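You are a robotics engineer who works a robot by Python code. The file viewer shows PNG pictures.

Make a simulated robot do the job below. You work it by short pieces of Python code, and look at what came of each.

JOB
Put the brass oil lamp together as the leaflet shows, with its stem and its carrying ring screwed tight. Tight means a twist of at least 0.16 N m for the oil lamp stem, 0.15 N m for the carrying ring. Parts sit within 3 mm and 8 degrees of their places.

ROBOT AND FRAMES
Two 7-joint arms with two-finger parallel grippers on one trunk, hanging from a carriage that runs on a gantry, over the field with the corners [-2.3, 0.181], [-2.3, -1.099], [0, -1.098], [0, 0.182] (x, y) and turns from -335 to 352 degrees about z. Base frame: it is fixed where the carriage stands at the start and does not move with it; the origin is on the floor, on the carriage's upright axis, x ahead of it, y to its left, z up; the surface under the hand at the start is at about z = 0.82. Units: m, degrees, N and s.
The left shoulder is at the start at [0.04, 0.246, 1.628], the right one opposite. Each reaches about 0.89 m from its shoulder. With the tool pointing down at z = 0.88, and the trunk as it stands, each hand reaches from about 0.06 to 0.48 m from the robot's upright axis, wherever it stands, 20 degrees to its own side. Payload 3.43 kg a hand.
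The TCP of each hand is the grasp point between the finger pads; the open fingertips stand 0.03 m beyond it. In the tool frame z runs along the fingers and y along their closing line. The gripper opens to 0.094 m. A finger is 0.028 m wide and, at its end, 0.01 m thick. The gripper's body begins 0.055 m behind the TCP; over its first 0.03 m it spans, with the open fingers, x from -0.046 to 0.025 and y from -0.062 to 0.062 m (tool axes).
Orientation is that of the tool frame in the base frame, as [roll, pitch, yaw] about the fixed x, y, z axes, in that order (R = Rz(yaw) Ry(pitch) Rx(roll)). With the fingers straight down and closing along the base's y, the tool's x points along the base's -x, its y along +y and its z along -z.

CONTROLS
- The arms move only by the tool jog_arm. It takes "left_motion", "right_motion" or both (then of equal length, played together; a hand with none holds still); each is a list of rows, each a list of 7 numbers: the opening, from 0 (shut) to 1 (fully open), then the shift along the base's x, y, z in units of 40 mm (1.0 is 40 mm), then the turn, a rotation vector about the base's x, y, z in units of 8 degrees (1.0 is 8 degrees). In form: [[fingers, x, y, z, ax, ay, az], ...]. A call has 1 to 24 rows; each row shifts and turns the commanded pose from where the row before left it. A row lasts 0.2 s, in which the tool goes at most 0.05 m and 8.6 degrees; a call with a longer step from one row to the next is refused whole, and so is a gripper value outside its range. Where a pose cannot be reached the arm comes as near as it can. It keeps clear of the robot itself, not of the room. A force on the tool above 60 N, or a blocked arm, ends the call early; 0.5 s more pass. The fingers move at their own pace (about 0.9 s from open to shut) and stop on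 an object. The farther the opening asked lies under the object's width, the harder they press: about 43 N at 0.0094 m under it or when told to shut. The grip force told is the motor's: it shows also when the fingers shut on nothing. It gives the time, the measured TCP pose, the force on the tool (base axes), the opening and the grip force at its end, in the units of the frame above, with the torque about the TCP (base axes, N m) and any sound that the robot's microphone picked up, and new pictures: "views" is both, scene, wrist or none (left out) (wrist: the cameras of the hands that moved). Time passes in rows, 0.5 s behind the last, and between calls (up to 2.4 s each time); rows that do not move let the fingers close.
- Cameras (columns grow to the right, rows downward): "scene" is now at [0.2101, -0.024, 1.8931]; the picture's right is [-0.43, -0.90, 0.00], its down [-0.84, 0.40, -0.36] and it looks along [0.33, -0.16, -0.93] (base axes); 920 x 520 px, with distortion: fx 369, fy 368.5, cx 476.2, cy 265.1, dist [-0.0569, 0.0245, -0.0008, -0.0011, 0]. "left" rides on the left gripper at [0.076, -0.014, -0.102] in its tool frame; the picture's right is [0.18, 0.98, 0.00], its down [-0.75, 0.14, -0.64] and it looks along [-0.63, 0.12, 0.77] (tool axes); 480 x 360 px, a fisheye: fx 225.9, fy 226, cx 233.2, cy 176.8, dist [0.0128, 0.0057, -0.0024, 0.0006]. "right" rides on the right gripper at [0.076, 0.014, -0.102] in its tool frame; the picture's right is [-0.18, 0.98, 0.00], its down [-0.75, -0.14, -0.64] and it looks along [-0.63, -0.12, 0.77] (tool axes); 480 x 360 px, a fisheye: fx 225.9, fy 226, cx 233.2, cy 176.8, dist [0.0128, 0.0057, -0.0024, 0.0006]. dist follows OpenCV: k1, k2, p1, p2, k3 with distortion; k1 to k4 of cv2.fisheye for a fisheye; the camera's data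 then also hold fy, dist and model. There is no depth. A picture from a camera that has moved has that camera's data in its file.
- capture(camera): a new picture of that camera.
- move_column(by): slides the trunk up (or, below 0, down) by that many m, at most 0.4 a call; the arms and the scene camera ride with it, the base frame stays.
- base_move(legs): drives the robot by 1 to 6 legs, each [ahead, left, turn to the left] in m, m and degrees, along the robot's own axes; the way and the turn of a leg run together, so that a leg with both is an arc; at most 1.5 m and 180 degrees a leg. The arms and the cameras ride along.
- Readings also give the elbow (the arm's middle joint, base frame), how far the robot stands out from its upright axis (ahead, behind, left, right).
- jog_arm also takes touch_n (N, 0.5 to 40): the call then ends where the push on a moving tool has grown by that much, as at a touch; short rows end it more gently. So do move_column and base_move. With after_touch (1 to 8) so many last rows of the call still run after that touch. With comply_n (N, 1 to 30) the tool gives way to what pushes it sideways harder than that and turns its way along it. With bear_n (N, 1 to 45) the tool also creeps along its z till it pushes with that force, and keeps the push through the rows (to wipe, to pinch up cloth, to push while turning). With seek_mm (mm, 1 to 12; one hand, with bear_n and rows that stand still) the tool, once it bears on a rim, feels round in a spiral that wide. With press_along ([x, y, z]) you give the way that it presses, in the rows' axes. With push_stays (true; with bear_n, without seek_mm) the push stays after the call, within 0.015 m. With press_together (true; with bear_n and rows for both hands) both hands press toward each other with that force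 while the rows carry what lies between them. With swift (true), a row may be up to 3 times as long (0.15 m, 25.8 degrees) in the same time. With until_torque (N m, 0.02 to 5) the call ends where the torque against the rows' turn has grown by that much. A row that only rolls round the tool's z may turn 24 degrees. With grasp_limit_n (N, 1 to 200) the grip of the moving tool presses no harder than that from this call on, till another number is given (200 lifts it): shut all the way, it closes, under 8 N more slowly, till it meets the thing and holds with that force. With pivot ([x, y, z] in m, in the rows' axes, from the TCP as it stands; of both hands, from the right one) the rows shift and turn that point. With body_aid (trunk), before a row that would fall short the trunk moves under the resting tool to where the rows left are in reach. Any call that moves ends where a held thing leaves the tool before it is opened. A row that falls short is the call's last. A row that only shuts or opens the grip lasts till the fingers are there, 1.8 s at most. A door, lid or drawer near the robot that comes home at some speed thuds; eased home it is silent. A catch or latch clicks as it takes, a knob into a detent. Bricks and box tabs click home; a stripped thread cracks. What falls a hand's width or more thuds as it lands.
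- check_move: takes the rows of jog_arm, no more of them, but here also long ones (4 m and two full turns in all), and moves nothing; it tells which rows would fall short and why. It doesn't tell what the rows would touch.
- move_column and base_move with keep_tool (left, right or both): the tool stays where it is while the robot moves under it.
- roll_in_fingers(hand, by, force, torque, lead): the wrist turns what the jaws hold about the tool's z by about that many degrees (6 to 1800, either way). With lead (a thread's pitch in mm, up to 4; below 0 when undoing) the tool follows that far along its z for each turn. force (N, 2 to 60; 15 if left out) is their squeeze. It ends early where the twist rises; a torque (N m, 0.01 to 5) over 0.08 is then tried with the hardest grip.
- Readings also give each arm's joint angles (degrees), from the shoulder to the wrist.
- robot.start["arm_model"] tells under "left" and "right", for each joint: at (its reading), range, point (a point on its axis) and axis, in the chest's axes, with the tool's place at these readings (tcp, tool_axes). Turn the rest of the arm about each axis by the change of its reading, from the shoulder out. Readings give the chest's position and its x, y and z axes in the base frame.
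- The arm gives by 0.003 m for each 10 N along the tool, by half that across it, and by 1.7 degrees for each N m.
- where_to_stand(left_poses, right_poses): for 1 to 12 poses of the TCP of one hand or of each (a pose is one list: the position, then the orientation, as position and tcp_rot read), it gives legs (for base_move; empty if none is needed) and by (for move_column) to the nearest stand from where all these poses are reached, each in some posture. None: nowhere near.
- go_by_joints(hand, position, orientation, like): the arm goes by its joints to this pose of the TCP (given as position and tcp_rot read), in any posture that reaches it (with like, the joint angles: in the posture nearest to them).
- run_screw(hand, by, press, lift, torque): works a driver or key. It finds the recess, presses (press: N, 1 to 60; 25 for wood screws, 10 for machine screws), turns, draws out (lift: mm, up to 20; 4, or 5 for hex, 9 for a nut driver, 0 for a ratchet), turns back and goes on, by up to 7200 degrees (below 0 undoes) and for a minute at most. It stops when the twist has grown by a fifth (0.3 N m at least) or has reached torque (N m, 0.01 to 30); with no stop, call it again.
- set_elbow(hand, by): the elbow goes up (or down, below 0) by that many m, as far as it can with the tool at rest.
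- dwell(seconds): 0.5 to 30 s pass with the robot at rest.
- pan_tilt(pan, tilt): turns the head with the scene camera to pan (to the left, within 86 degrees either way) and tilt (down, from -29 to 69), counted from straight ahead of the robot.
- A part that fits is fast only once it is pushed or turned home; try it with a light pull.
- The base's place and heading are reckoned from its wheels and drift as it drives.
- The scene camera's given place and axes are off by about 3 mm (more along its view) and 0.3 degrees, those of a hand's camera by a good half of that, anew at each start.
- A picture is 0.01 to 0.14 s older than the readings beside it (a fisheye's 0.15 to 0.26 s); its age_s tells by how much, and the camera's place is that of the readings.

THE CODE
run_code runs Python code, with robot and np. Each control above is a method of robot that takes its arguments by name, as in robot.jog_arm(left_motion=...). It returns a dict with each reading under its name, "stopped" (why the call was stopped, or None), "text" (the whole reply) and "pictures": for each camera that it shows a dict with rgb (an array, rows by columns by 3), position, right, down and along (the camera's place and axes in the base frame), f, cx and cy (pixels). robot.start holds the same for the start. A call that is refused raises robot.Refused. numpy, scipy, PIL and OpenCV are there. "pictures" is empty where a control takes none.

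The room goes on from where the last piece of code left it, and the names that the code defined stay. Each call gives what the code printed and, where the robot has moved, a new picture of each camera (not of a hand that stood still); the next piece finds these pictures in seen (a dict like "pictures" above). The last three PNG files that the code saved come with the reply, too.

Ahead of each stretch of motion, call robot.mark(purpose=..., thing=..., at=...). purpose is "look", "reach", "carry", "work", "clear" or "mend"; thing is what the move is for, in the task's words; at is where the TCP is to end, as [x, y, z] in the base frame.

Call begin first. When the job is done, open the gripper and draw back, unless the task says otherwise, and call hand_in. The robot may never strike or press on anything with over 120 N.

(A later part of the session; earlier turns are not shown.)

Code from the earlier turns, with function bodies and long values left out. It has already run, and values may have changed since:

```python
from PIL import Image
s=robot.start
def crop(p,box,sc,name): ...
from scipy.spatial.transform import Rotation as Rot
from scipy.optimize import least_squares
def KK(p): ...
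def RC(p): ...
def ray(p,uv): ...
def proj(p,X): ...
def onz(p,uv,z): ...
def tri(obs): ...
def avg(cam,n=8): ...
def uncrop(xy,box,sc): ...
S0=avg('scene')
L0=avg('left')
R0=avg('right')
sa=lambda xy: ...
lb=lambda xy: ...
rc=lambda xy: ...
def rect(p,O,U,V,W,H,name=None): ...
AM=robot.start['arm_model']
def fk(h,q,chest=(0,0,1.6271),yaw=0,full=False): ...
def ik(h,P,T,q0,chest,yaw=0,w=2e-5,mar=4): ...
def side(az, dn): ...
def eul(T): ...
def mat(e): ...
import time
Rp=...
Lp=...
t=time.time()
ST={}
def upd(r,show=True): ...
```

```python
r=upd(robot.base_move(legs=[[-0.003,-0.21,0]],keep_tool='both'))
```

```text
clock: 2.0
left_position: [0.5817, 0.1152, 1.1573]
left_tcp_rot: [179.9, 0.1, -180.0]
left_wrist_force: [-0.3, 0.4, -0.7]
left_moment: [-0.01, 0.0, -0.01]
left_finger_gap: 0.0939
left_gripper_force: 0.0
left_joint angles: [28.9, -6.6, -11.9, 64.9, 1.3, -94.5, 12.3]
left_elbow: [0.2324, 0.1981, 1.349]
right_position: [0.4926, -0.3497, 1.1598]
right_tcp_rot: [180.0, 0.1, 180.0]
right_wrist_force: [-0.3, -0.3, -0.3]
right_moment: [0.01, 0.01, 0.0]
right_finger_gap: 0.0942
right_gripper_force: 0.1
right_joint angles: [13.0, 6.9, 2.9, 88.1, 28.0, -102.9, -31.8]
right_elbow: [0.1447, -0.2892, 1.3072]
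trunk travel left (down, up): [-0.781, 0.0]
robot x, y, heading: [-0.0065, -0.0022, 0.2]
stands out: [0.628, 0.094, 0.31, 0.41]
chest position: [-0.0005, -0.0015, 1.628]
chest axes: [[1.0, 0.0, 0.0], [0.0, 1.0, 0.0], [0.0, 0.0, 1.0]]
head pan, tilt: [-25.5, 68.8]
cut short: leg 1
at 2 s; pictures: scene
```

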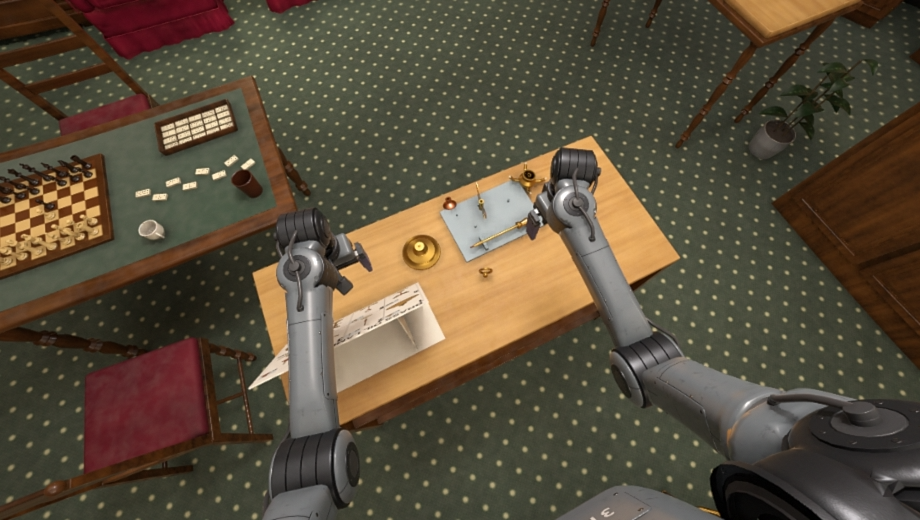

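```python
print({k:v for k,v in r.items() if k not in('pictures','text') and not k.startswith(('left','right'))})
def pose(P,T): return [float(x) for x in P]+[float(x) for x in eul(T)]
def wts(l=None,r_=None):
    kw={}
    if l: kw['left_poses']=[pose(*Lp[k]) for k in l]
    if r_: kw['right_poses']=[pose(*Rp[k]) for k in r_]
    try: print(l,r_,robot.where_to_stand(**kw)['text'])
    except Exception as e: print('ERR',e)
wts(['top'],['stem','stemup','knob'])
wts(['top'])
wts(None,['res23','over','lid','bfly'])
```

```text
{'stopped': None, 'clock': 2.0, 'trunk travel left (down, up)': [-0.781, 0.0], 'robot x, y, heading': [-0.0065, -0.0022, 0.2], 'stands out': [0.628, 0.094, 0.31, 0.41], 'chest position': [-0.0005, -0.0015, 1.628], 'chest axes': [[1.0, 0.0, 0.0], [0.0, 1.0, 0.0], [0.0, 0.0, 1.0]], 'head pan, tilt': [-25.5, 68.8], 'cut short': 'leg 1'}
code8:7: UserWarning: Gimbal lock detected. Setting third angle to zero since it is not possible to uniquely determine all angles.
  if r_: kw['right_poses']=[pose(*Rp[k]) for k in r_]
['top'] ['stem', 'stemup', 'knob'] legs: None
by: None
['top'] None legs: [[0.0, 0.0, -60.0]]
by: -0.1
None ['res23', 'over', 'lid', 'bfly'] legs: [[0.0, -0.075, 0.0], [0.0, 0.0, 30.0]]
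by: -0.5
at 2 s; pictures: scene
```

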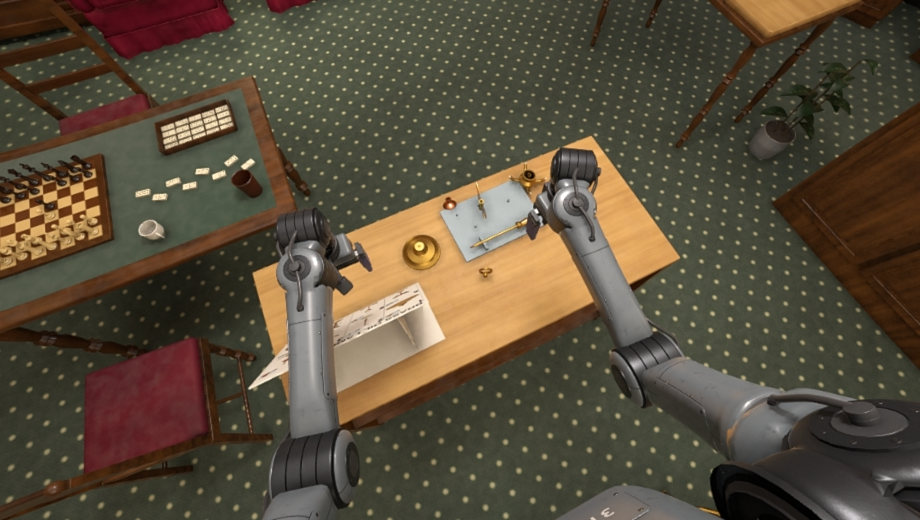

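```python
import warnings; warnings.filterwarnings('ignore')
def cm(**kw):
    try: print(robot.check_move(**kw)['text'])
    except Exception as e: print('ERR',e)
    print('--')
cm(left_motion=[[1,0,0.5,0,0,0,0]]*11,right_motion=[[1,0,0.5,0,0,0,0]]*11)
cm(right_motion=[[1,0,0,0.25,0,0,0]]*24)
cm(left_motion=[[1,0,0,0.4,0,0,0]]*24)
cm(left_motion=[[1,0.125,0,0,0,0,0]]*24)
# left 'top' pose relative to the stand y=-0.21, chest z 1.28
d=np.array([0.703,-0.068+0.21,1.10+0.347])-ST['left_position']
cm(left_motion=[[1,*(d/24/0.04),0,0,0]]*24)
```

```text
right hand would fall short: row 2, 3, 4, 5, 6, 7, 8, 9, 10, 11 (row 2: the arm would meet the robot's body; short by 0.009 m and 0.0 degrees; another posture of the arm reaches the last pose; with body_aid the robot looks for a place from which the rows are in reach)
--
right hand would fall short: row 1, 2, 3, 4, 5, 6, 7, 8, 9, 10, 11, 12, 13, 14, 15, 16, 17, 18, 19, 20, 21, 22, 23, 24 (row 1: the arm would meet the robot's body; short by 0.01 m and 0.0 degrees; another posture of the arm reaches the last pose; with body_aid the robot looks for a place from which the rows are in reach)
--
every row is in reach
--
left hand would fall short: row 19, 20, 21, 22, 23, 24 (row 19: the arm is stretched; short by 0.006 m and 0.0 degrees; the last pose is in reach with the trunk moved by -0.1 m; with body_aid the robot looks for a place from which the rows are in reach)
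--
every row is in reach
--
at 2 s; pictures: scene
```

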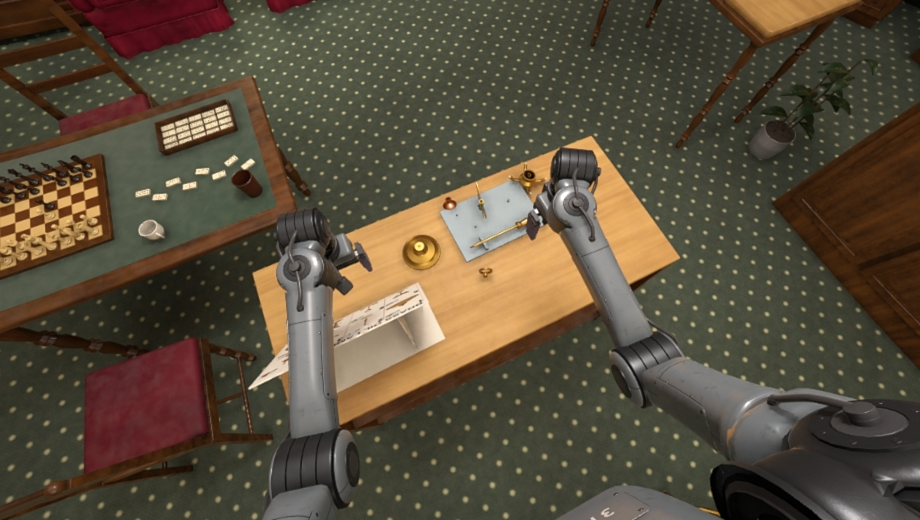

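```python
def cur(h): return np.array(ST[h+'_position']),mat(ST[h+'_tcp_rot'])
def rows_via(h,wps,off=(0,0,0),g=1,n=None):
    P,T=cur(h);rows=[]
    for Q,U in wps:
        Q=np.array(Q)+off
        rows.append([g,*map(float,(Q-P)/0.04),*map(float,np.degrees(Rot.from_matrix(U@T.T).as_rotvec())/8)]);P,T=Q,U
    while n and len(rows)<n: rows.append([g,0,0,0,0,0,0])
    return rows
for dz in (0.347,0.31):
    off=np.array([0,0.21,dz]);print('dz',dz)
    top=(0.703,-0.068,1.10)
    cm(left_motion=rows_via('left',[(top,side(a,90)) for a in [180,210,240,270,300,330,300,270,240,210,180,150,120,90,60,30,0,-30]],off))
    # C
    wC=[((0.55,-0.45,0.85),side(225,90)),((0.6,-0.42,0.88),side(270,90)),((0.6,-0.40,0.9),side(315,90)),((0.62,-0.38,0.9),side(0,90)),((0.63,-0.36,0.9),side(45,90)),((0.646,-0.355,0.9),side(90,90)),((0.646,-0.355,0.865),side(90,90)),((0.646,-0.355,0.95),side(90,90)),((0.69,-0.08,0.98),side(45,0)),((0.69,-0.08,0.875),side(45,25))]
    print('C');cm(right_motion=rows_via('right',wC,off),left_motion=rows_via('left',[((0.66,0.11,1.12),side(180,90))],off,n=len(wC)))
    wA=[((0.6,-0.45,0.85),side(150,90)),((0.646,-0.355,0.95),side(90,90)),((0.646,-0.355,0.865),side(90,90)),((0.646,-0.355,0.95),side(90,90)),((0.69,-0.08,0.98),side(55,0)),((0.69,-0.08,0.955),side(55,0)),((0.69,-0.08,0.875),side(55,25))]
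    print('A');cm(right_motion=rows_via('right',wA,off),left_motion=rows_via('left',[((0.66,0.11,1.12),side(180,90))],off,n=len(wA)))
```

```text
dz 0.347
every row is in reach
--
C
every row is in reach
--
A
right hand would fall short: row 1, 2, 3, 4, 5, 6, 7 (row 1: the arm would meet the robot's body; short by 0.136 m and 26.0 degrees; another posture of the arm reaches the last pose; with body_aid the robot looks for a place from which the rows are in reach)
--
dz 0.31
every row is in reach
--
C
right hand would fall short: row 6, 7, 8 (row 6: joint 7 at its end (1 is at the shoulder); short by 0.004 m and 11.0 degrees; the last pose is in reach with the trunk moved by -0.2 m; with body_aid the robot looks for a place from which the rows are in reach)
--
A
right hand would fall short: row 5, 7 (row 5: the arm would meet the robot's body; short by 0.21 m and 71.0 degrees; another posture of the arm reaches the last pose; with body_aid the robot looks for a place from which the rows are in reach)
--
at 2 s; pictures: scene
```

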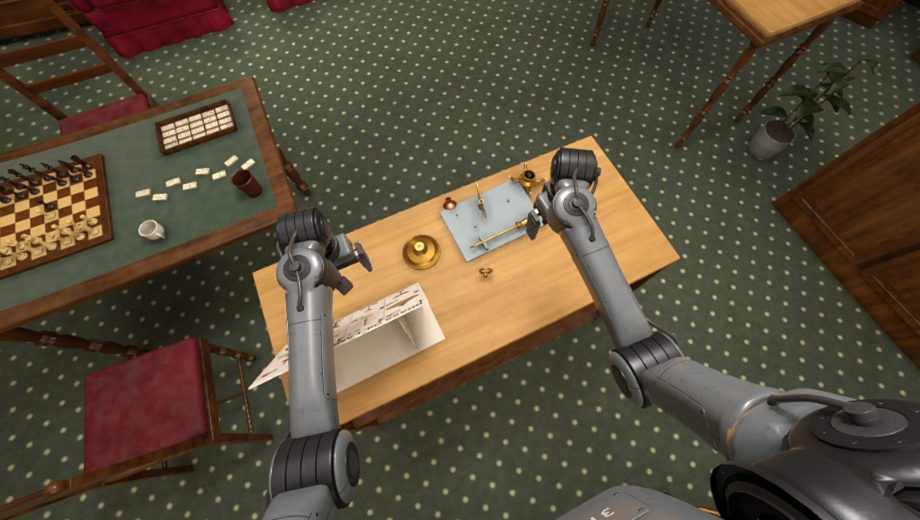

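```python
o1=np.array([0,0.21,0]);o2=np.array([0,0.21,0.15]);o3=np.array([0,0.21,0.36])
A=np.array
for az0 in (300,340):
  for lean in (0,8):
    Tg=Rot.from_euler('y',-lean,degrees=True).as_matrix()@side(90,90)
    p1=A([0.57,-0.355,1.16]);l1=A([0.63,0.11,1.157])
    wR=[((A(ST['right_position'])+p1)/2,side((180+az0)/2,90)),(p1,side(az0,90)),(p1+o1,side(az0,90)),(p1+o2,side(az0,90)),(p1+o2,side(az0,90)),
    (A([0.61,-0.355,0.935])+o3,side((az0+450)/2,90)),(A([0.646,-0.355,0.92])+o3,Tg),(A([0.646,-0.355,0.865])+o3,Tg),(A([0.646,-0.355,0.95])+o3,Tg),(A([0.69,-0.08,0.98])+o3,side(45,0)),(A([0.69,-0.08,0.95])+o3,side(45,0)),(A([0.69,-0.08,0.87])+o3,side(45,25))]
    D=side(180,90)
    wL=[((A(ST['left_position'])+l1)/2,D),(l1,D),(l1+o1,D),(l1+o2,D),(l1+o3,D)]
    print(az0,lean);cm(right_motion=rows_via('right',wR),left_motion=rows_via('left',wL,n=len(wR)))
```

```text
300 0
right hand would fall short: row 4, 5, 6, 7, 8 (row 4: joint 6 at its end (1 is at the shoulder); short by 0.022 m and 0.0 degrees; the last pose is in reach with the trunk moved by -0.15 m; with body_aid the robot looks for a place from which the rows are in reach)
--
300 8
right hand would fall short: row 4, 5, 6, 7, 8 (row 4: joint 6 at its end (1 is at the shoulder); short by 0.022 m and 0.0 degrees; the last pose is in reach with the trunk moved by -0.15 m; with body_aid the robot looks for a place from which the rows are in reach)
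--
340 0
right hand would fall short: row 4, 5, 6, 7, 8 (row 4: joint 6 at its end (1 is at the shoulder); short by 0.022 m and 0.0 degrees; the last pose is in reach with the trunk moved by -0.15 m; with body_aid the robot looks for a place from which the rows are in reach)
--
340 8
right hand would fall short: row 4, 5, 6, 7, 8 (row 4: joint 6 at its end (1 is at the shoulder); short by 0.022 m and 0.0 degrees; the last pose is in reach with the trunk moved by -0.15 m; with body_aid the robot looks for a place from which the rows are in reach)
--
at 2 s; pictures: scene
```

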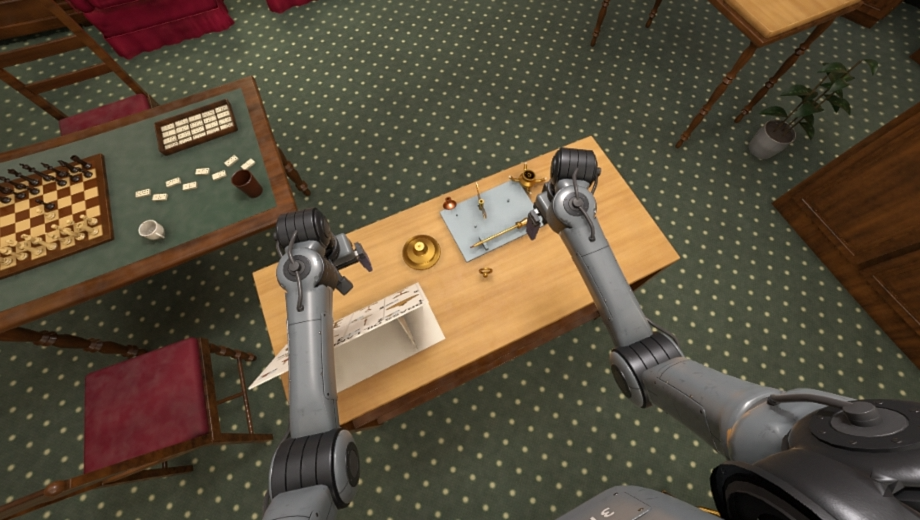

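```python
for x1 in (0.52,0.56,0.59):
  for lean in (0,10):
    Tg=Rot.from_euler('y',-lean,degrees=True).as_matrix()@side(90,90)
    p0=A(ST['right_position']);p1=A([x1,-0.355,1.16]);l1=A([0.63,0.11,1.157])
    wR=[(p0+(p1-p0)*min(1,k/3),side(180+45*k,90)) for k in range(1,6)]+[(p1,Tg),(p1+o1,Tg),(p1+o2,Tg),(p1+o2,Tg),
    (A([0.646,-0.355,0.92])+o3,Tg),(A([0.646,-0.355,0.865])+o3,Tg),(A([0.646,-0.355,0.95])+o3,Tg),(A([0.69,-0.08,0.98])+o3,side(45,0)),(A([0.69,-0.08,0.95])+o3,side(45,0)),(A([0.69,-0.08,0.87])+o3,side(45,25))]
    wL=[(l1,D)]*6+[(l1+o1,D),(l1+o2,D),(l1+o3,D)]
    print(x1,lean);cm(right_motion=rows_via('right',wR),left_motion=rows_via('left',wL,n=len(wR)))
```

```text
0.52 0
right hand would fall short: row 6, 7, 8, 9, 10, 11, 12, 13 (row 6: joint 5, 7 at its end (1 is at the shoulder); short by 0.002 m and 46.0 degrees; the last pose is in reach with the trunk moved by -0.15 m; with body_aid the robot looks for a place from which the rows are in reach)
--
0.52 10
right hand would fall short: row 6, 7, 8, 9, 10, 11 (row 6: joint 5, 7 at its end (1 is at the shoulder); short by 0.002 m and 46.0 degrees; the last pose is in reach with the trunk moved by -0.15 m; with body_aid the robot looks for a place from which the rows are in reach)
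--
0.56 0
right hand would fall short: row 6, 7, 8, 9, 10, 11 (row 6: joint 5, 7 at its end (1 is at the shoulder); short by 0.0 m and 34.0 degrees; the last pose is in reach with the trunk moved by -0.15 m; with body_aid the robot looks for a place from which the rows are in reach)
--
0.56 10
right hand would fall short: row 6 (row 6: joint 5, 7 at its end (1 is at the shoulder); short by 0.001 m and 30.0 degrees; the last pose is in reach with the trunk moved by -0.15 m; with body_aid the robot looks for a place from which the rows are in reach)
--
0.59 0
every row is in reach
--
0.59 10
every row is in reach
--
at 2 s; pictures: scene
```

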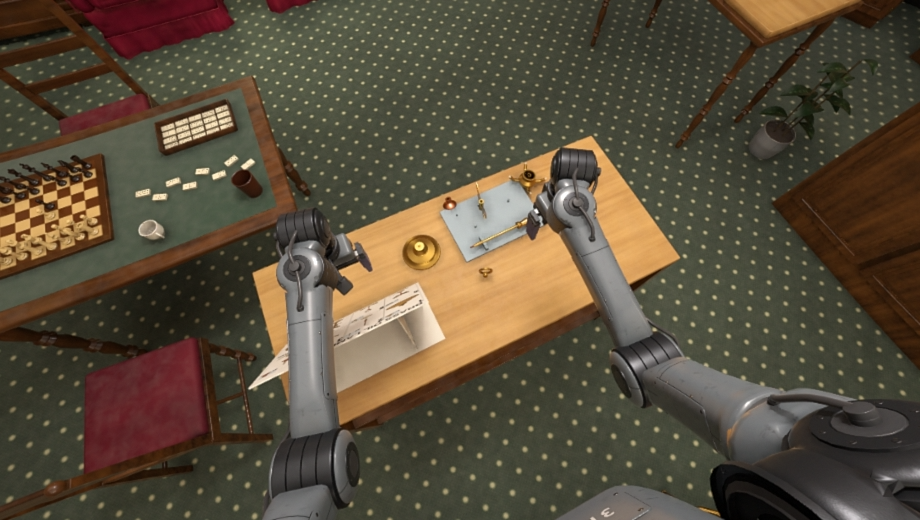

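```python
from scipy.spatial.transform import Slerp
G={'left':1.0,'right':1.0}
def plan(h,wps,g=None,step=0.03,ang=8.0):
    P,T=cur(h);rows=[];g=G[h] if g is None else g
    for w in wps:
        Q=np.array(w[0],float);U=T if w[1] is None else w[1]
        st=w[2] if len(w)>2 and w[2] else step
        if len(w)>3: g=w[3]
        rv=np.degrees(Rot.from_matrix(U@T.T).as_rotvec())
        n=max(1,int(np.ceil(max(np.linalg.norm(Q-P)/st,np.linalg.norm(rv)/ang)-1e-9)))
        rows+=[[float(g),*map(float,(Q-P)/0.04/n),*map(float,rv/8/n)]]*n;P,T=Q,U
    return rows
def go(right=None,left=None,gr=None,gl=None,step=0.03,ang=8.0,check=True,dry=False,show=True,**kw):
    R_={}
    if right: R_['right']=plan('right',right,gr,step,ang)
    if left: R_['left']=plan('left',left,gl,step,ang)
    n=max(len(v) for v in R_.values())
    for h,v in R_.items(): v+=[[v[-1][0],0,0,0,0,0,0]]*(n-len(v))
    if check or dry:
        k=int(np.ceil(n/24));C={}
        for h,v in R_.items():
            c=[]
            for i in range(0,n,k):
                ch=np.array(v[i:i+k]);Rr=Rot.identity()
                for x in ch: Rr=Rot.from_rotvec(np.radians(x[4:]*8))*Rr
                c.append([float(ch[-1,0]),*map(float,ch[:,1:4].sum(0)),*map(float,np.degrees(Rr.as_rotvec())/8)])
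            C[h+'_motion']=c
        t=robot.check_move(**C)['text']
        if dry: print(n,'rows:',t);return
        if 'every row is in reach' not in t: raise RuntimeError(t)
    for i in range(0,n,24):
        r=robot.jog_arm(**{h+'_motion':v[i:i+24] for h,v in R_.items()},**kw);upd(r,False)
        for h,v in R_.items(): G[h]=v[i:i+24][-1][0]
        if r['stopped'] or 'out of reach' in r['text']: break
    if show: brief(r,list(R_))
    return r
def brief(r,hs=('left','right')):
    skip=('trunk travel','robot x','stands out','chest axes','head pan')+tuple(h+'_' for h in('left','right') if h not in hs)
    print('\n'.join(l for l in r['text'].split('\n') if not l.startswith(skip)));print('stopped:',r['stopped'])
print(proj(L0,[[0.703,-0.068,z] for z in (0.88,0.95,1.0,1.05,1.11)]))
Tg=Rot.from_euler('y',-8,degrees=True).as_matrix()@side(90,90)
p1=A([0.595,-0.355,1.16])
wR=[(p0+(p1-p0)*min(1,k/4),side(180+48*k,90)) for k in range(1,6)]+[(p1,Tg)]
r=go(right=wR,gr=0.4,ang=8.2)
```

```text
[[128.4072 116.0569]
 [113.2654 133.9213]
 [100.2063 150.3423]
 [ 85.0075 170.8076]
 [ 63.8964 202.1397]]
clock: 9.7
right_position: [0.5968, -0.3551, 1.1601]
right_tcp_rot: [172.0, -0.2, 90.1]
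right_wrist_force: [-0.1, -0.4, 0.3]
right_moment: [-0.02, -0.02, 0.03]
right_finger_gap: 0.0372
right_gripper_force: 0.0
right_joint angles: [58.1, 37.2, -66.0, 55.4, -69.1, -23.1, -173.0]
right_elbow: [0.2914, -0.4295, 1.4867]
right joints allow a turn about the tool's z of: [360.0, -40.0]
chest position: [-0.0006, -0.0015, 1.6279]
stopped: None
at 10 s; pictures: scene, right
```

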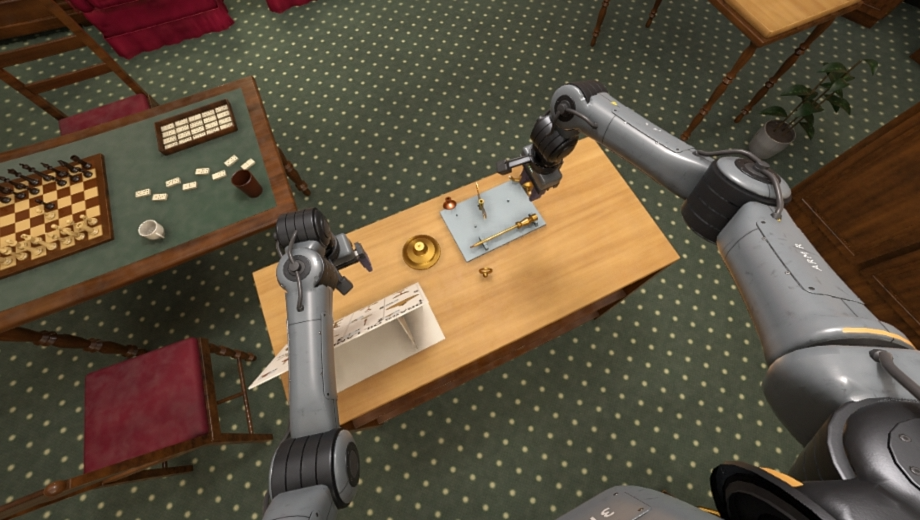

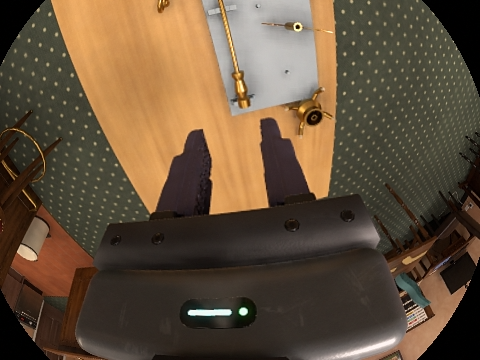

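```python
S1=avg('scene');R1=avg('right')
r=upd(robot.base_move(legs=[[-0.001,-0.21,0]],keep_tool='both'))
```

```text
clock: 14.5
left_position: [0.5827, 0.1172, 1.1553]
left_tcp_rot: [179.9, 0.1, 179.9]
left_wrist_force: [-0.1, -0.2, 0.8]
left_moment: [-0.01, 0.01, -0.03]
left_finger_gap: 0.0939
left_gripper_force: 0.1
left_joint angles: [27.9, 4.1, 8.9, 67.1, -6.4, -95.3, -3.4]
left_elbow: [0.225, 0.0625, 1.3407]
right_position: [0.597, -0.3546, 1.1603]
right_tcp_rot: [172.0, -0.3, 89.9]
right_wrist_force: [0.2, 0.0, -0.3]
right_moment: [0.0, -0.05, -0.03]
right_finger_gap: 0.0372
right_gripper_force: 0.0
right_joint angles: [60.3, 16.6, -69.7, 53.6, -72.0, -32.3, -154.9]
right_elbow: [0.3328, -0.5242, 1.4691]
trunk travel left (down, up): [-0.781, 0.0]
robot x, y, heading: [-0.0015, -0.2116, -0.2]
stands out: [0.638, 0.094, 0.39, 0.396]
chest position: [-0.0014, -0.2125, 1.6282]
chest axes: [[1.0, -0.0016, 0.0], [0.0016, 1.0, 0.0001], [0.0, -0.0001, 1.0]]
head pan, tilt: [-25.5, 68.8]
at 14 s; pictures: scene
```

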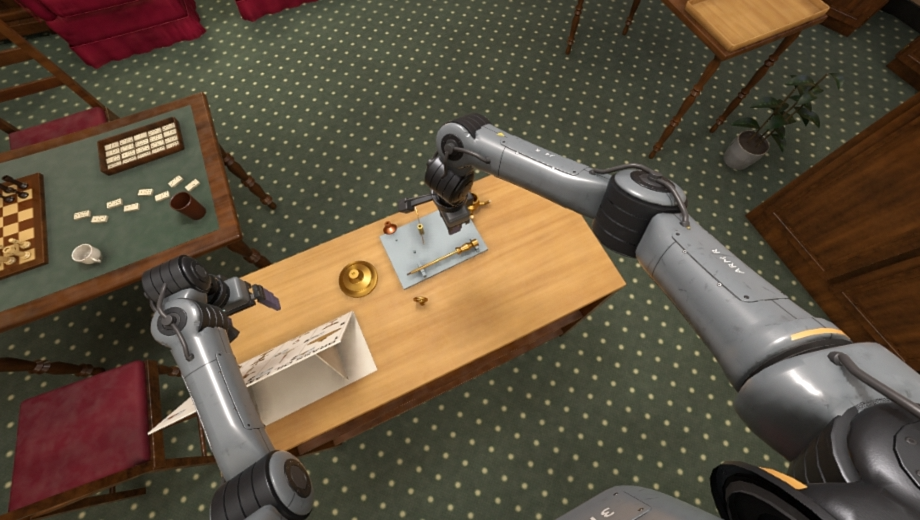

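```python
S2=avg('scene');R2=avg('right');L2=avg('left')
t=robot.check_move(left_motion=[[1,0,0,0.5,0,0,0]]*18,right_motion=[[.4,0,0,0.5,0,0,0]]*9+[[.4,0,0,0,0,0,0]]*9)['text'];print(t)
if 'every row' in t:
    r=upd(robot.move_column(by=-0.18,keep_tool='both'))
```

```text
every row is in reach
clock: 15.6
left_position: [0.5825, 0.1153, 1.1557]
left_tcp_rot: [179.9, 0.1, 179.9]
left_wrist_force: [0.0, -0.8, 0.9]
left_moment: [-0.01, 0.02, -0.01]
left_finger_gap: 0.0939
left_gripper_force: 0.1
left_joint angles: [28.3, 3.6, 9.9, 71.9, -8.6, -100.4, -2.1]
left_elbow: [0.2288, 0.0591, 1.3134]
left hand out of reach, approached as far as the arm can: row 1
right_position: [0.5977, -0.3545, 1.1613]
right_tcp_rot: [171.9, -0.2, 89.9]
right_wrist_force: [-0.2, -0.3, -0.9]
right_moment: [-0.02, 0.05, 0.01]
right_finger_gap: 0.0372
right_gripper_force: 0.0
right_joint angles: [62.1, 17.9, -67.8, 57.7, -77.4, -32.9, -150.7]
right_elbow: [0.3356, -0.533, 1.4509]
trunk travel left (down, up): [-0.748, 0.033]
robot x, y, heading: [-0.0014, -0.2116, -0.2]
stands out: [0.641, 0.094, 0.39, 0.405]
chest position: [-0.0019, -0.2098, 1.5936]
chest axes: [[1.0, -0.0017, 0.0001], [0.0017, 1.0, 0.0], [-0.0001, 0.0, 1.0]]
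head pan, tilt: [-25.5, 68.8]
at 16 s; pictures: scene
```

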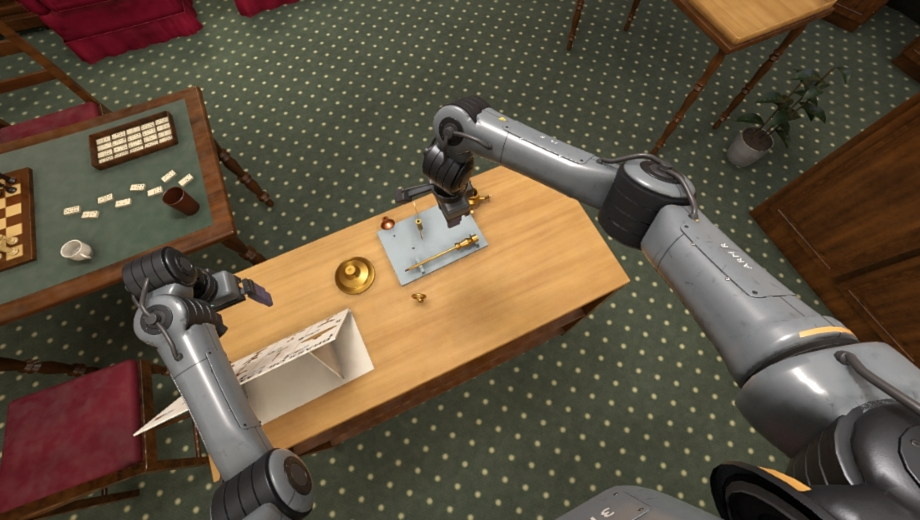

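```python
def tilt(az,ang,T): # lean the tool's tip toward azimuth az
    a=np.radians(az);return Rot.from_rotvec(np.radians(ang)*A([np.sin(a),-np.cos(a),0])).as_matrix()@T
TW=tilt(-25,40,side(155,90));PW=A([0.615,0.14,1.295])+0.19*TW[:,2];print(PW,TW[:,2])
for z in (1.59,1.45,1.35,1.27):
    q,e=ik('left',PW,TW,A([40,4,9,70,-8,-80,0.]),(0,-0.21,z));print(z,q.round(),round(e,4),fk('left',q,(0,-0.21,z),full=True)[2][3])
CAM={'left':(A([0.076,-0.014,-0.102]),None),'right':(A([0.076,0.014,-0.102]),None)}
for h,p in (('left',s['pictures']['left']),('right',s['pictures']['right'])):
    T=mat(s[h+'_tcp_rot']);CAM[h]=(T.T@(p['position']-s[h+'_position']),T.T@RC(p));print(CAM[h])
def vcam(h,P,T):
    p=dict(s['pictures'][h]);p['position']=P+T@CAM[h][0];M=T@CAM[h][1];p['right'],p['down'],p['along']=M.T;return p
print(vcam('left',PW,TW)['position'],proj(vcam('left',PW,TW),[[0.703,-0.068,z] for z in (0.86,0.88,0.95,1.0,1.05,1.11)]))
Tg=Rot.from_euler('y',-12,degrees=True).as_matrix()@side(90,90)
go(right=[((0.643,-0.355,1.175),Tg,0.008)],left=[(PW,TW)],dry=True)
```

```text
[0.7257 0.0884 1.1495] [ 0.5826 -0.2717 -0.766 ]
1.59 [ 38.   4.  22.  49. -31. -53. -17.] 0.0 [0.2714 0.0702 1.3429]
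1.45 [ 43.  -4.  31.  69. -34. -77. -18.] 0.0 [0.29   0.0274 1.2194]
1.35 [ 50.  -8.  33.  75. -26. -90. -24.] 0.0 [0.3167 0.0058 1.1544]
1.27 [ 57.  -8.  31.  77. -21. -98. -26.] 0.0 [0.3389 0.005  1.1105]
(array([ 0.0772, -0.0137, -0.1016]), array([[ 0.1844, -0.7546, -0.6297],
       [ 0.9828,  0.1431,  0.1163],
       [ 0.0023, -0.6404,  0.7681]]))
(array([ 0.0745,  0.0142, -0.105 ]), array([[-0.1844, -0.7549, -0.6294],
       [ 0.9829, -0.1418, -0.1179],
       [-0.0002, -0.6403,  0.7681]]))
[0.6071 0.1285 1.1776] [[147.6992 -36.5632]
 [142.7379 -30.1986]
 [122.8589  -2.2451]
 [106.239   24.8136]
 [ 88.0991  59.6722]
 [ 66.3904 113.3472]]
6 rows: every row is in reach
at 16 s; pictures: scene
```

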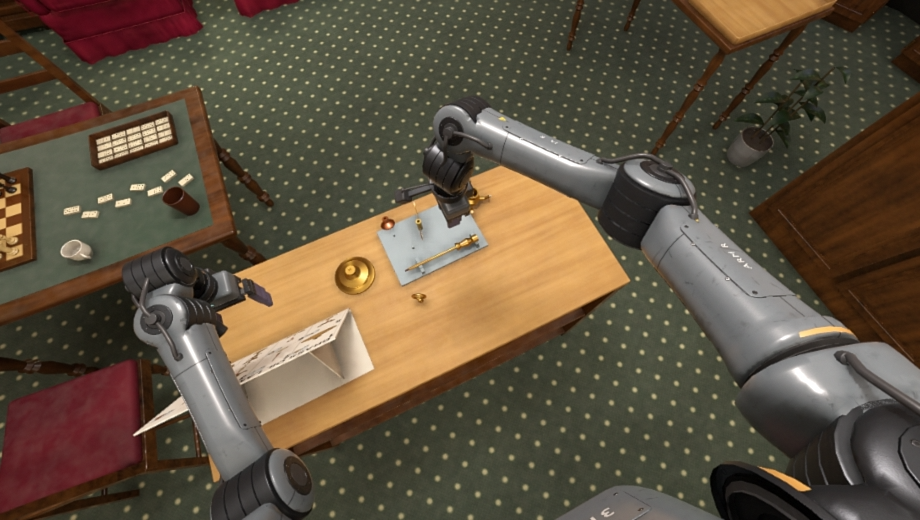

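```python
for h in('left','right'):
    p=robot.capture(camera=h)['pictures'][h];P,T=cur(h);print(h,T.T@(p['position']-P),p['position']-(P+T@A([0.076,0.014*(1 if h=='right' else -1),-0.102])))
for az,dn in((-55,50),(-55,60),(-65,55)):
    TW=side(az,dn);PW=A([0.635,0.135,1.305])+0.19*TW[:,2];print(PW,TW[:,2])
    for z in (1.59,1.45,1.35,1.28):
        q,e=ik('left',PW,TW,A([40,4,9,70,-8,-80,130.]),(0,-0.21,z));print(z,q.round(),round(e,4),fk('left',q,(0,-0.21,z),full=True)[2][3])
    print(vcam('left',PW,TW)['position'],proj(vcam('left',PW,TW),[[0.703,-0.068,z] for z in (0.86,0.95,1.11)]).round().tolist())
```

```text
left [ 0.0767 -0.0128 -0.1026] [-0.0007  0.0012  0.0006]
right [ 0.0766  0.0137 -0.1033] [-0.0005  0.0006  0.0013]
[0.7051 0.035  1.1595] [ 0.3687 -0.5265 -0.766 ]
1.59 [ 46.  -5.  44.  44. -25. -75. 117.] 0.0 [0.3013 0.0286 1.3722]
1.45 [ 51. -14.  45.  66. -15. -95. 113.] 0.0 [ 0.3145 -0.0233  1.2579]
1.35 [  57.  -14.   40.   71.   -7. -105.  113.] 0.0 [ 0.3331 -0.0284  1.1897]
1.28 [  63.  -13.   37.   72.   -4. -110.  114.] 0.0 [ 0.3485 -0.0233  1.1493]
[0.7128 0.0478 1.2869] [[252.0, 136.0], [263.0, 126.0], [306.0, 89.0]]
[0.6895 0.0572 1.1405] [ 0.2868 -0.4096 -0.866 ]
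1.59 [ 44.  -3.  35.  45. -20. -77. 119.] 0.0 [0.2944 0.0387 1.3641]
1.45 [ 48.  -9.  35.  66. -13. -98. 116.] 0.0 [ 0.3064 -0.0008  1.2417]
1.35 [  54.  -10.   32.   71.   -7. -108.  116.] 0.0 [ 0.3278 -0.0041  1.173 ]
1.28 [  59.   -8.   27.   72.   -0. -111.  114.] 0.0137 [0.3429 0.0012 1.129 ]
[0.71   0.0519 1.267 ] [[261.0, 93.0], [275.0, 82.0], [327.0, 39.0]]
[0.6811 0.0362 1.1494] [ 0.2424 -0.5198 -0.8192]
1.59 [ 46.  -4.  42.  44. -26. -81. 111.] 0.0 [0.2997 0.0328 1.3702]
1.45 [  50.  -13.   42.   66.  -15. -102.  106.] 0.0 [ 0.3123 -0.017   1.253 ]
1.35 [  55.  -12.   34.   72.   -0. -111.  101.] 0.0046 [ 0.3298 -0.019   1.1805]
1.28 [  60.  -12.   33.   72.   -0. -111.  104.] 0.0282 [ 0.3434 -0.0191  1.1363]
[0.6956 0.0375 1.2768] [[238.0, 107.0], [246.0, 95.0], [276.0, 46.0]]
at 16 s; pictures: none, as the robot has not moved
```

```python
TW=side(-50,48);PW=A([0.65,0.15,1.305])+0.19*TW[:,2]
print(ik('left',PW,TW,A([40,4,9,70,-8,-80,130.]),(0,-0.21,1.28)))
Pl,Tl=cur('left')
r=go(right=[((0.643,-0.355,1.178),Tg,0.003)],left=[(PW,TW)])
S3=avg('scene');R3=avg('right');L3=avg('left')
r=upd(robot.move_column(by=-0.235,keep_tool='left'))
```

```text
(array([  65.5217,  -10.7356,   38.8485,   66.0177,   -4.965 , -104.5473,  118.0072]), np.float64(7.315280932189122e-06))
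clock: 19.5
left_position: [0.7318, 0.0533, 1.1652]
left_tcp_rot: [180.0, -42.0, -49.7]
left_wrist_force: [0.5, 0.7, 0.6]
left_moment: [-0.01, 0.02, 0.01]
left_finger_gap: 0.0939
left_gripper_force: 0.1
left_joint angles: [61.4, -4.9, 65.2, 28.9, 28.9, -63.2, 61.6]
left_elbow: [0.3447, 0.0348, 1.4451]
right_position: [0.6431, -0.3535, 1.1774]
right_tcp_rot: [168.2, 0.1, 89.9]
right_wrist_force: [0.5, 0.5, 0.2]
right_moment: [0.02, -0.01, 0.02]
right_finger_gap: 0.0372
right_gripper_force: 0.1
right_joint angles: [69.4, 14.6, -77.1, 49.2, -70.9, -25.5, -153.5]
right_elbow: [0.3516, -0.5147, 1.4819]
left joints allow a turn about the tool's z of: [310.0, -120.0]
right joints allow a turn about the tool's z of: [360.0, -60.0]
chest position: [-0.0019, -0.2097, 1.5932]
stopped: None
clock: 23.4
left_position: [0.7325, 0.0536, 1.1654]
left_tcp_rot: [-179.8, -41.9, -49.9]
left_wrist_force: [0.0, 0.5, 0.6]
left_moment: [0.0, 0.0, 0.03]
left_finger_gap: 0.0939
left_gripper_force: 0.1
left_joint angles: [67.2, -7.9, 31.1, 51.4, 62.2, -95.5, 56.5]
left_elbow: [0.3614, 0.0059, 1.2537]
right_position: [0.6416, -0.3543, 0.9431]
right_tcp_rot: [168.2, 0.1, 89.9]
right_wrist_force: [0.3, 1.0, -0.1]
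right_moment: [-0.03, -0.04, 0.03]
right_finger_gap: 0.0372
right_gripper_force: 0.1
right_joint angles: [69.3, 14.8, -76.8, 49.5, -71.1, -25.7, -153.4]
right_elbow: [0.353, -0.5114, 1.2486]
trunk travel left (down, up): [-0.513, 0.268]
robot x, y, heading: [-0.0015, -0.2116, -0.2]
stands out: [0.796, 0.094, 0.419, 0.381]
chest position: [-0.0023, -0.2116, 1.36]
chest axes: [[1.0, -0.0017, 0.0], [0.0017, 1.0, 0.0], [0.0, 0.0, 1.0]]
head pan, tilt: [-25.5, 68.8]
at 23 s; pictures: scene, right, left
```

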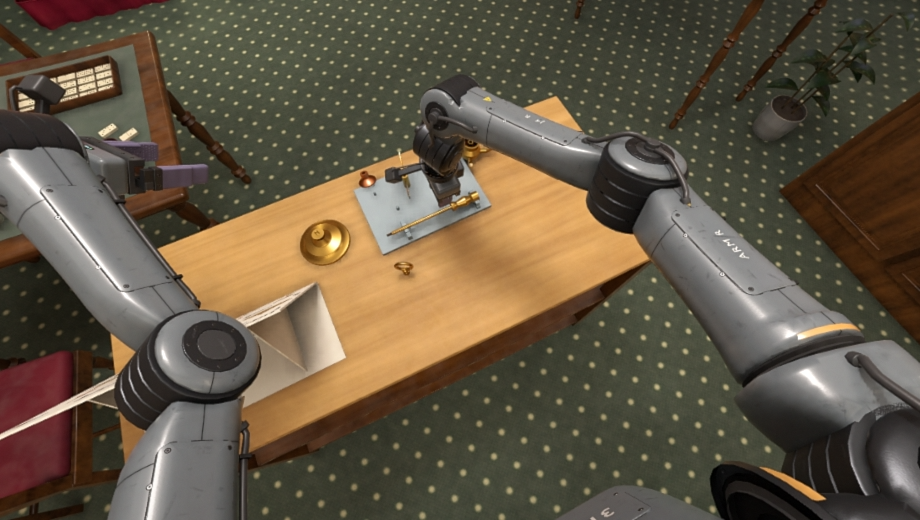

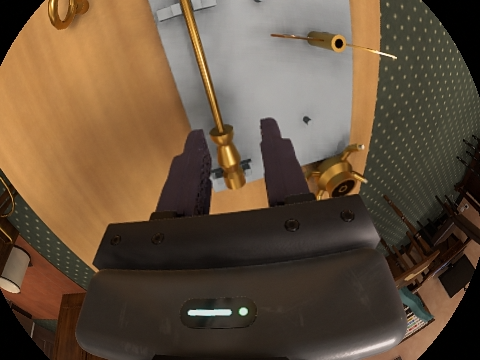

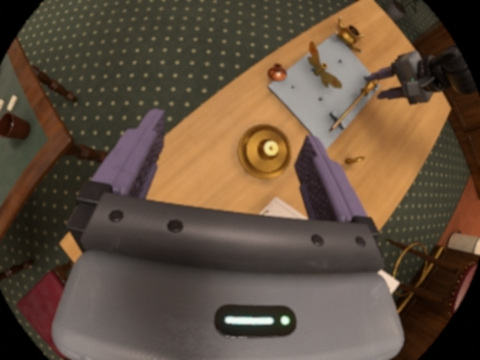

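```python
S4=avg('scene');R4=avg('right');L4=avg('left')
from PIL import ImageDraw
def zoom(p,box,sc,name=None,curves=(),pts=(),grid=10):
    im=Image.fromarray(p['rgb']).crop(box);im=im.resize((int(im.width*sc),int(im.height*sc)),Image.BICUBIC);d=ImageDraw.Draw(im)
    f=lambda uv:((uv[0]-box[0]+.5)*sc-.5,(uv[1]-box[1]+.5)*sc-.5)
    if grid:
        for x in range(-(-box[0]//grid)*grid,box[2],grid):
            X=f((x,0))[0];d.line([(X,0),(X,8)],fill='cyan');d.text((X+2,8),str(x),fill='cyan')
        for y in range(-(-box[1]//grid)*grid,box[3],grid):
            Y=f((0,y))[1];d.line([(0,Y),(8,Y)],fill='cyan');d.text((10,Y-5),str(y),fill='cyan')
    for c in curves: d.line([f(u) for u in proj(p,c)],fill=(0,255,0),width=1)
    for X in pts:
        x,y=f(proj(p,X));d.line([(x-5,y),(x+5,y)],fill='red');d.line([(x,y-5),(x,y+5)],fill='red')
    if name: im.save(name)
    return im
def around(p,X,half,px=600,**kw):
    u=proj(p,X).round().astype(int);box=(u[0]-half,u[1]-half,u[0]+half,u[1]+half);print('box',[int(b) for b in box],'sc',px/2/half)
    return zoom(p,box,px/2/half,**kw)
def tile(ims,name,cols=2):
    w=max(i.width for i in ims);h=max(i.height for i in ims);o=Image.new('RGB',(w*min(cols,len(ims)),h*(-(-len(ims)//cols))))
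    for k,i in enumerate(ims): o.paste(i,(k%cols*w,k//cols*h))
    o.save(name)
def circ(C,r,ax=(0,0,1),n=48):
    ax=A(ax,float);ax/=np.linalg.norm(ax);u=np.cross(ax,[1,0,0] if abs(ax[0])<.9 else [0,1,0]);u/=np.linalg.norm(u);v=np.cross(ax,u)
    t=np.linspace(0,2*np.pi,n)[:,None];return A(C)+r*(np.cos(t)*u+np.sin(t)*v)
zoom(R4,(150,0,410,210),5,'a.png')
zoom(R2,(150,0,350,140),6,'b.png')
zoom(S4,(290,130,510,290),6,'c.png')
print(R4['position'],R2['position'],R3['position'],S4['position'])
```

```text
[ 0.6356 -0.2774  1.0481] [ 0.5964 -0.2778  1.2654] [ 0.6347 -0.2778  1.2834] [ 0.209  -0.2351  1.6245]
at 23 s; pictures: a.png, b.png, c.png
```

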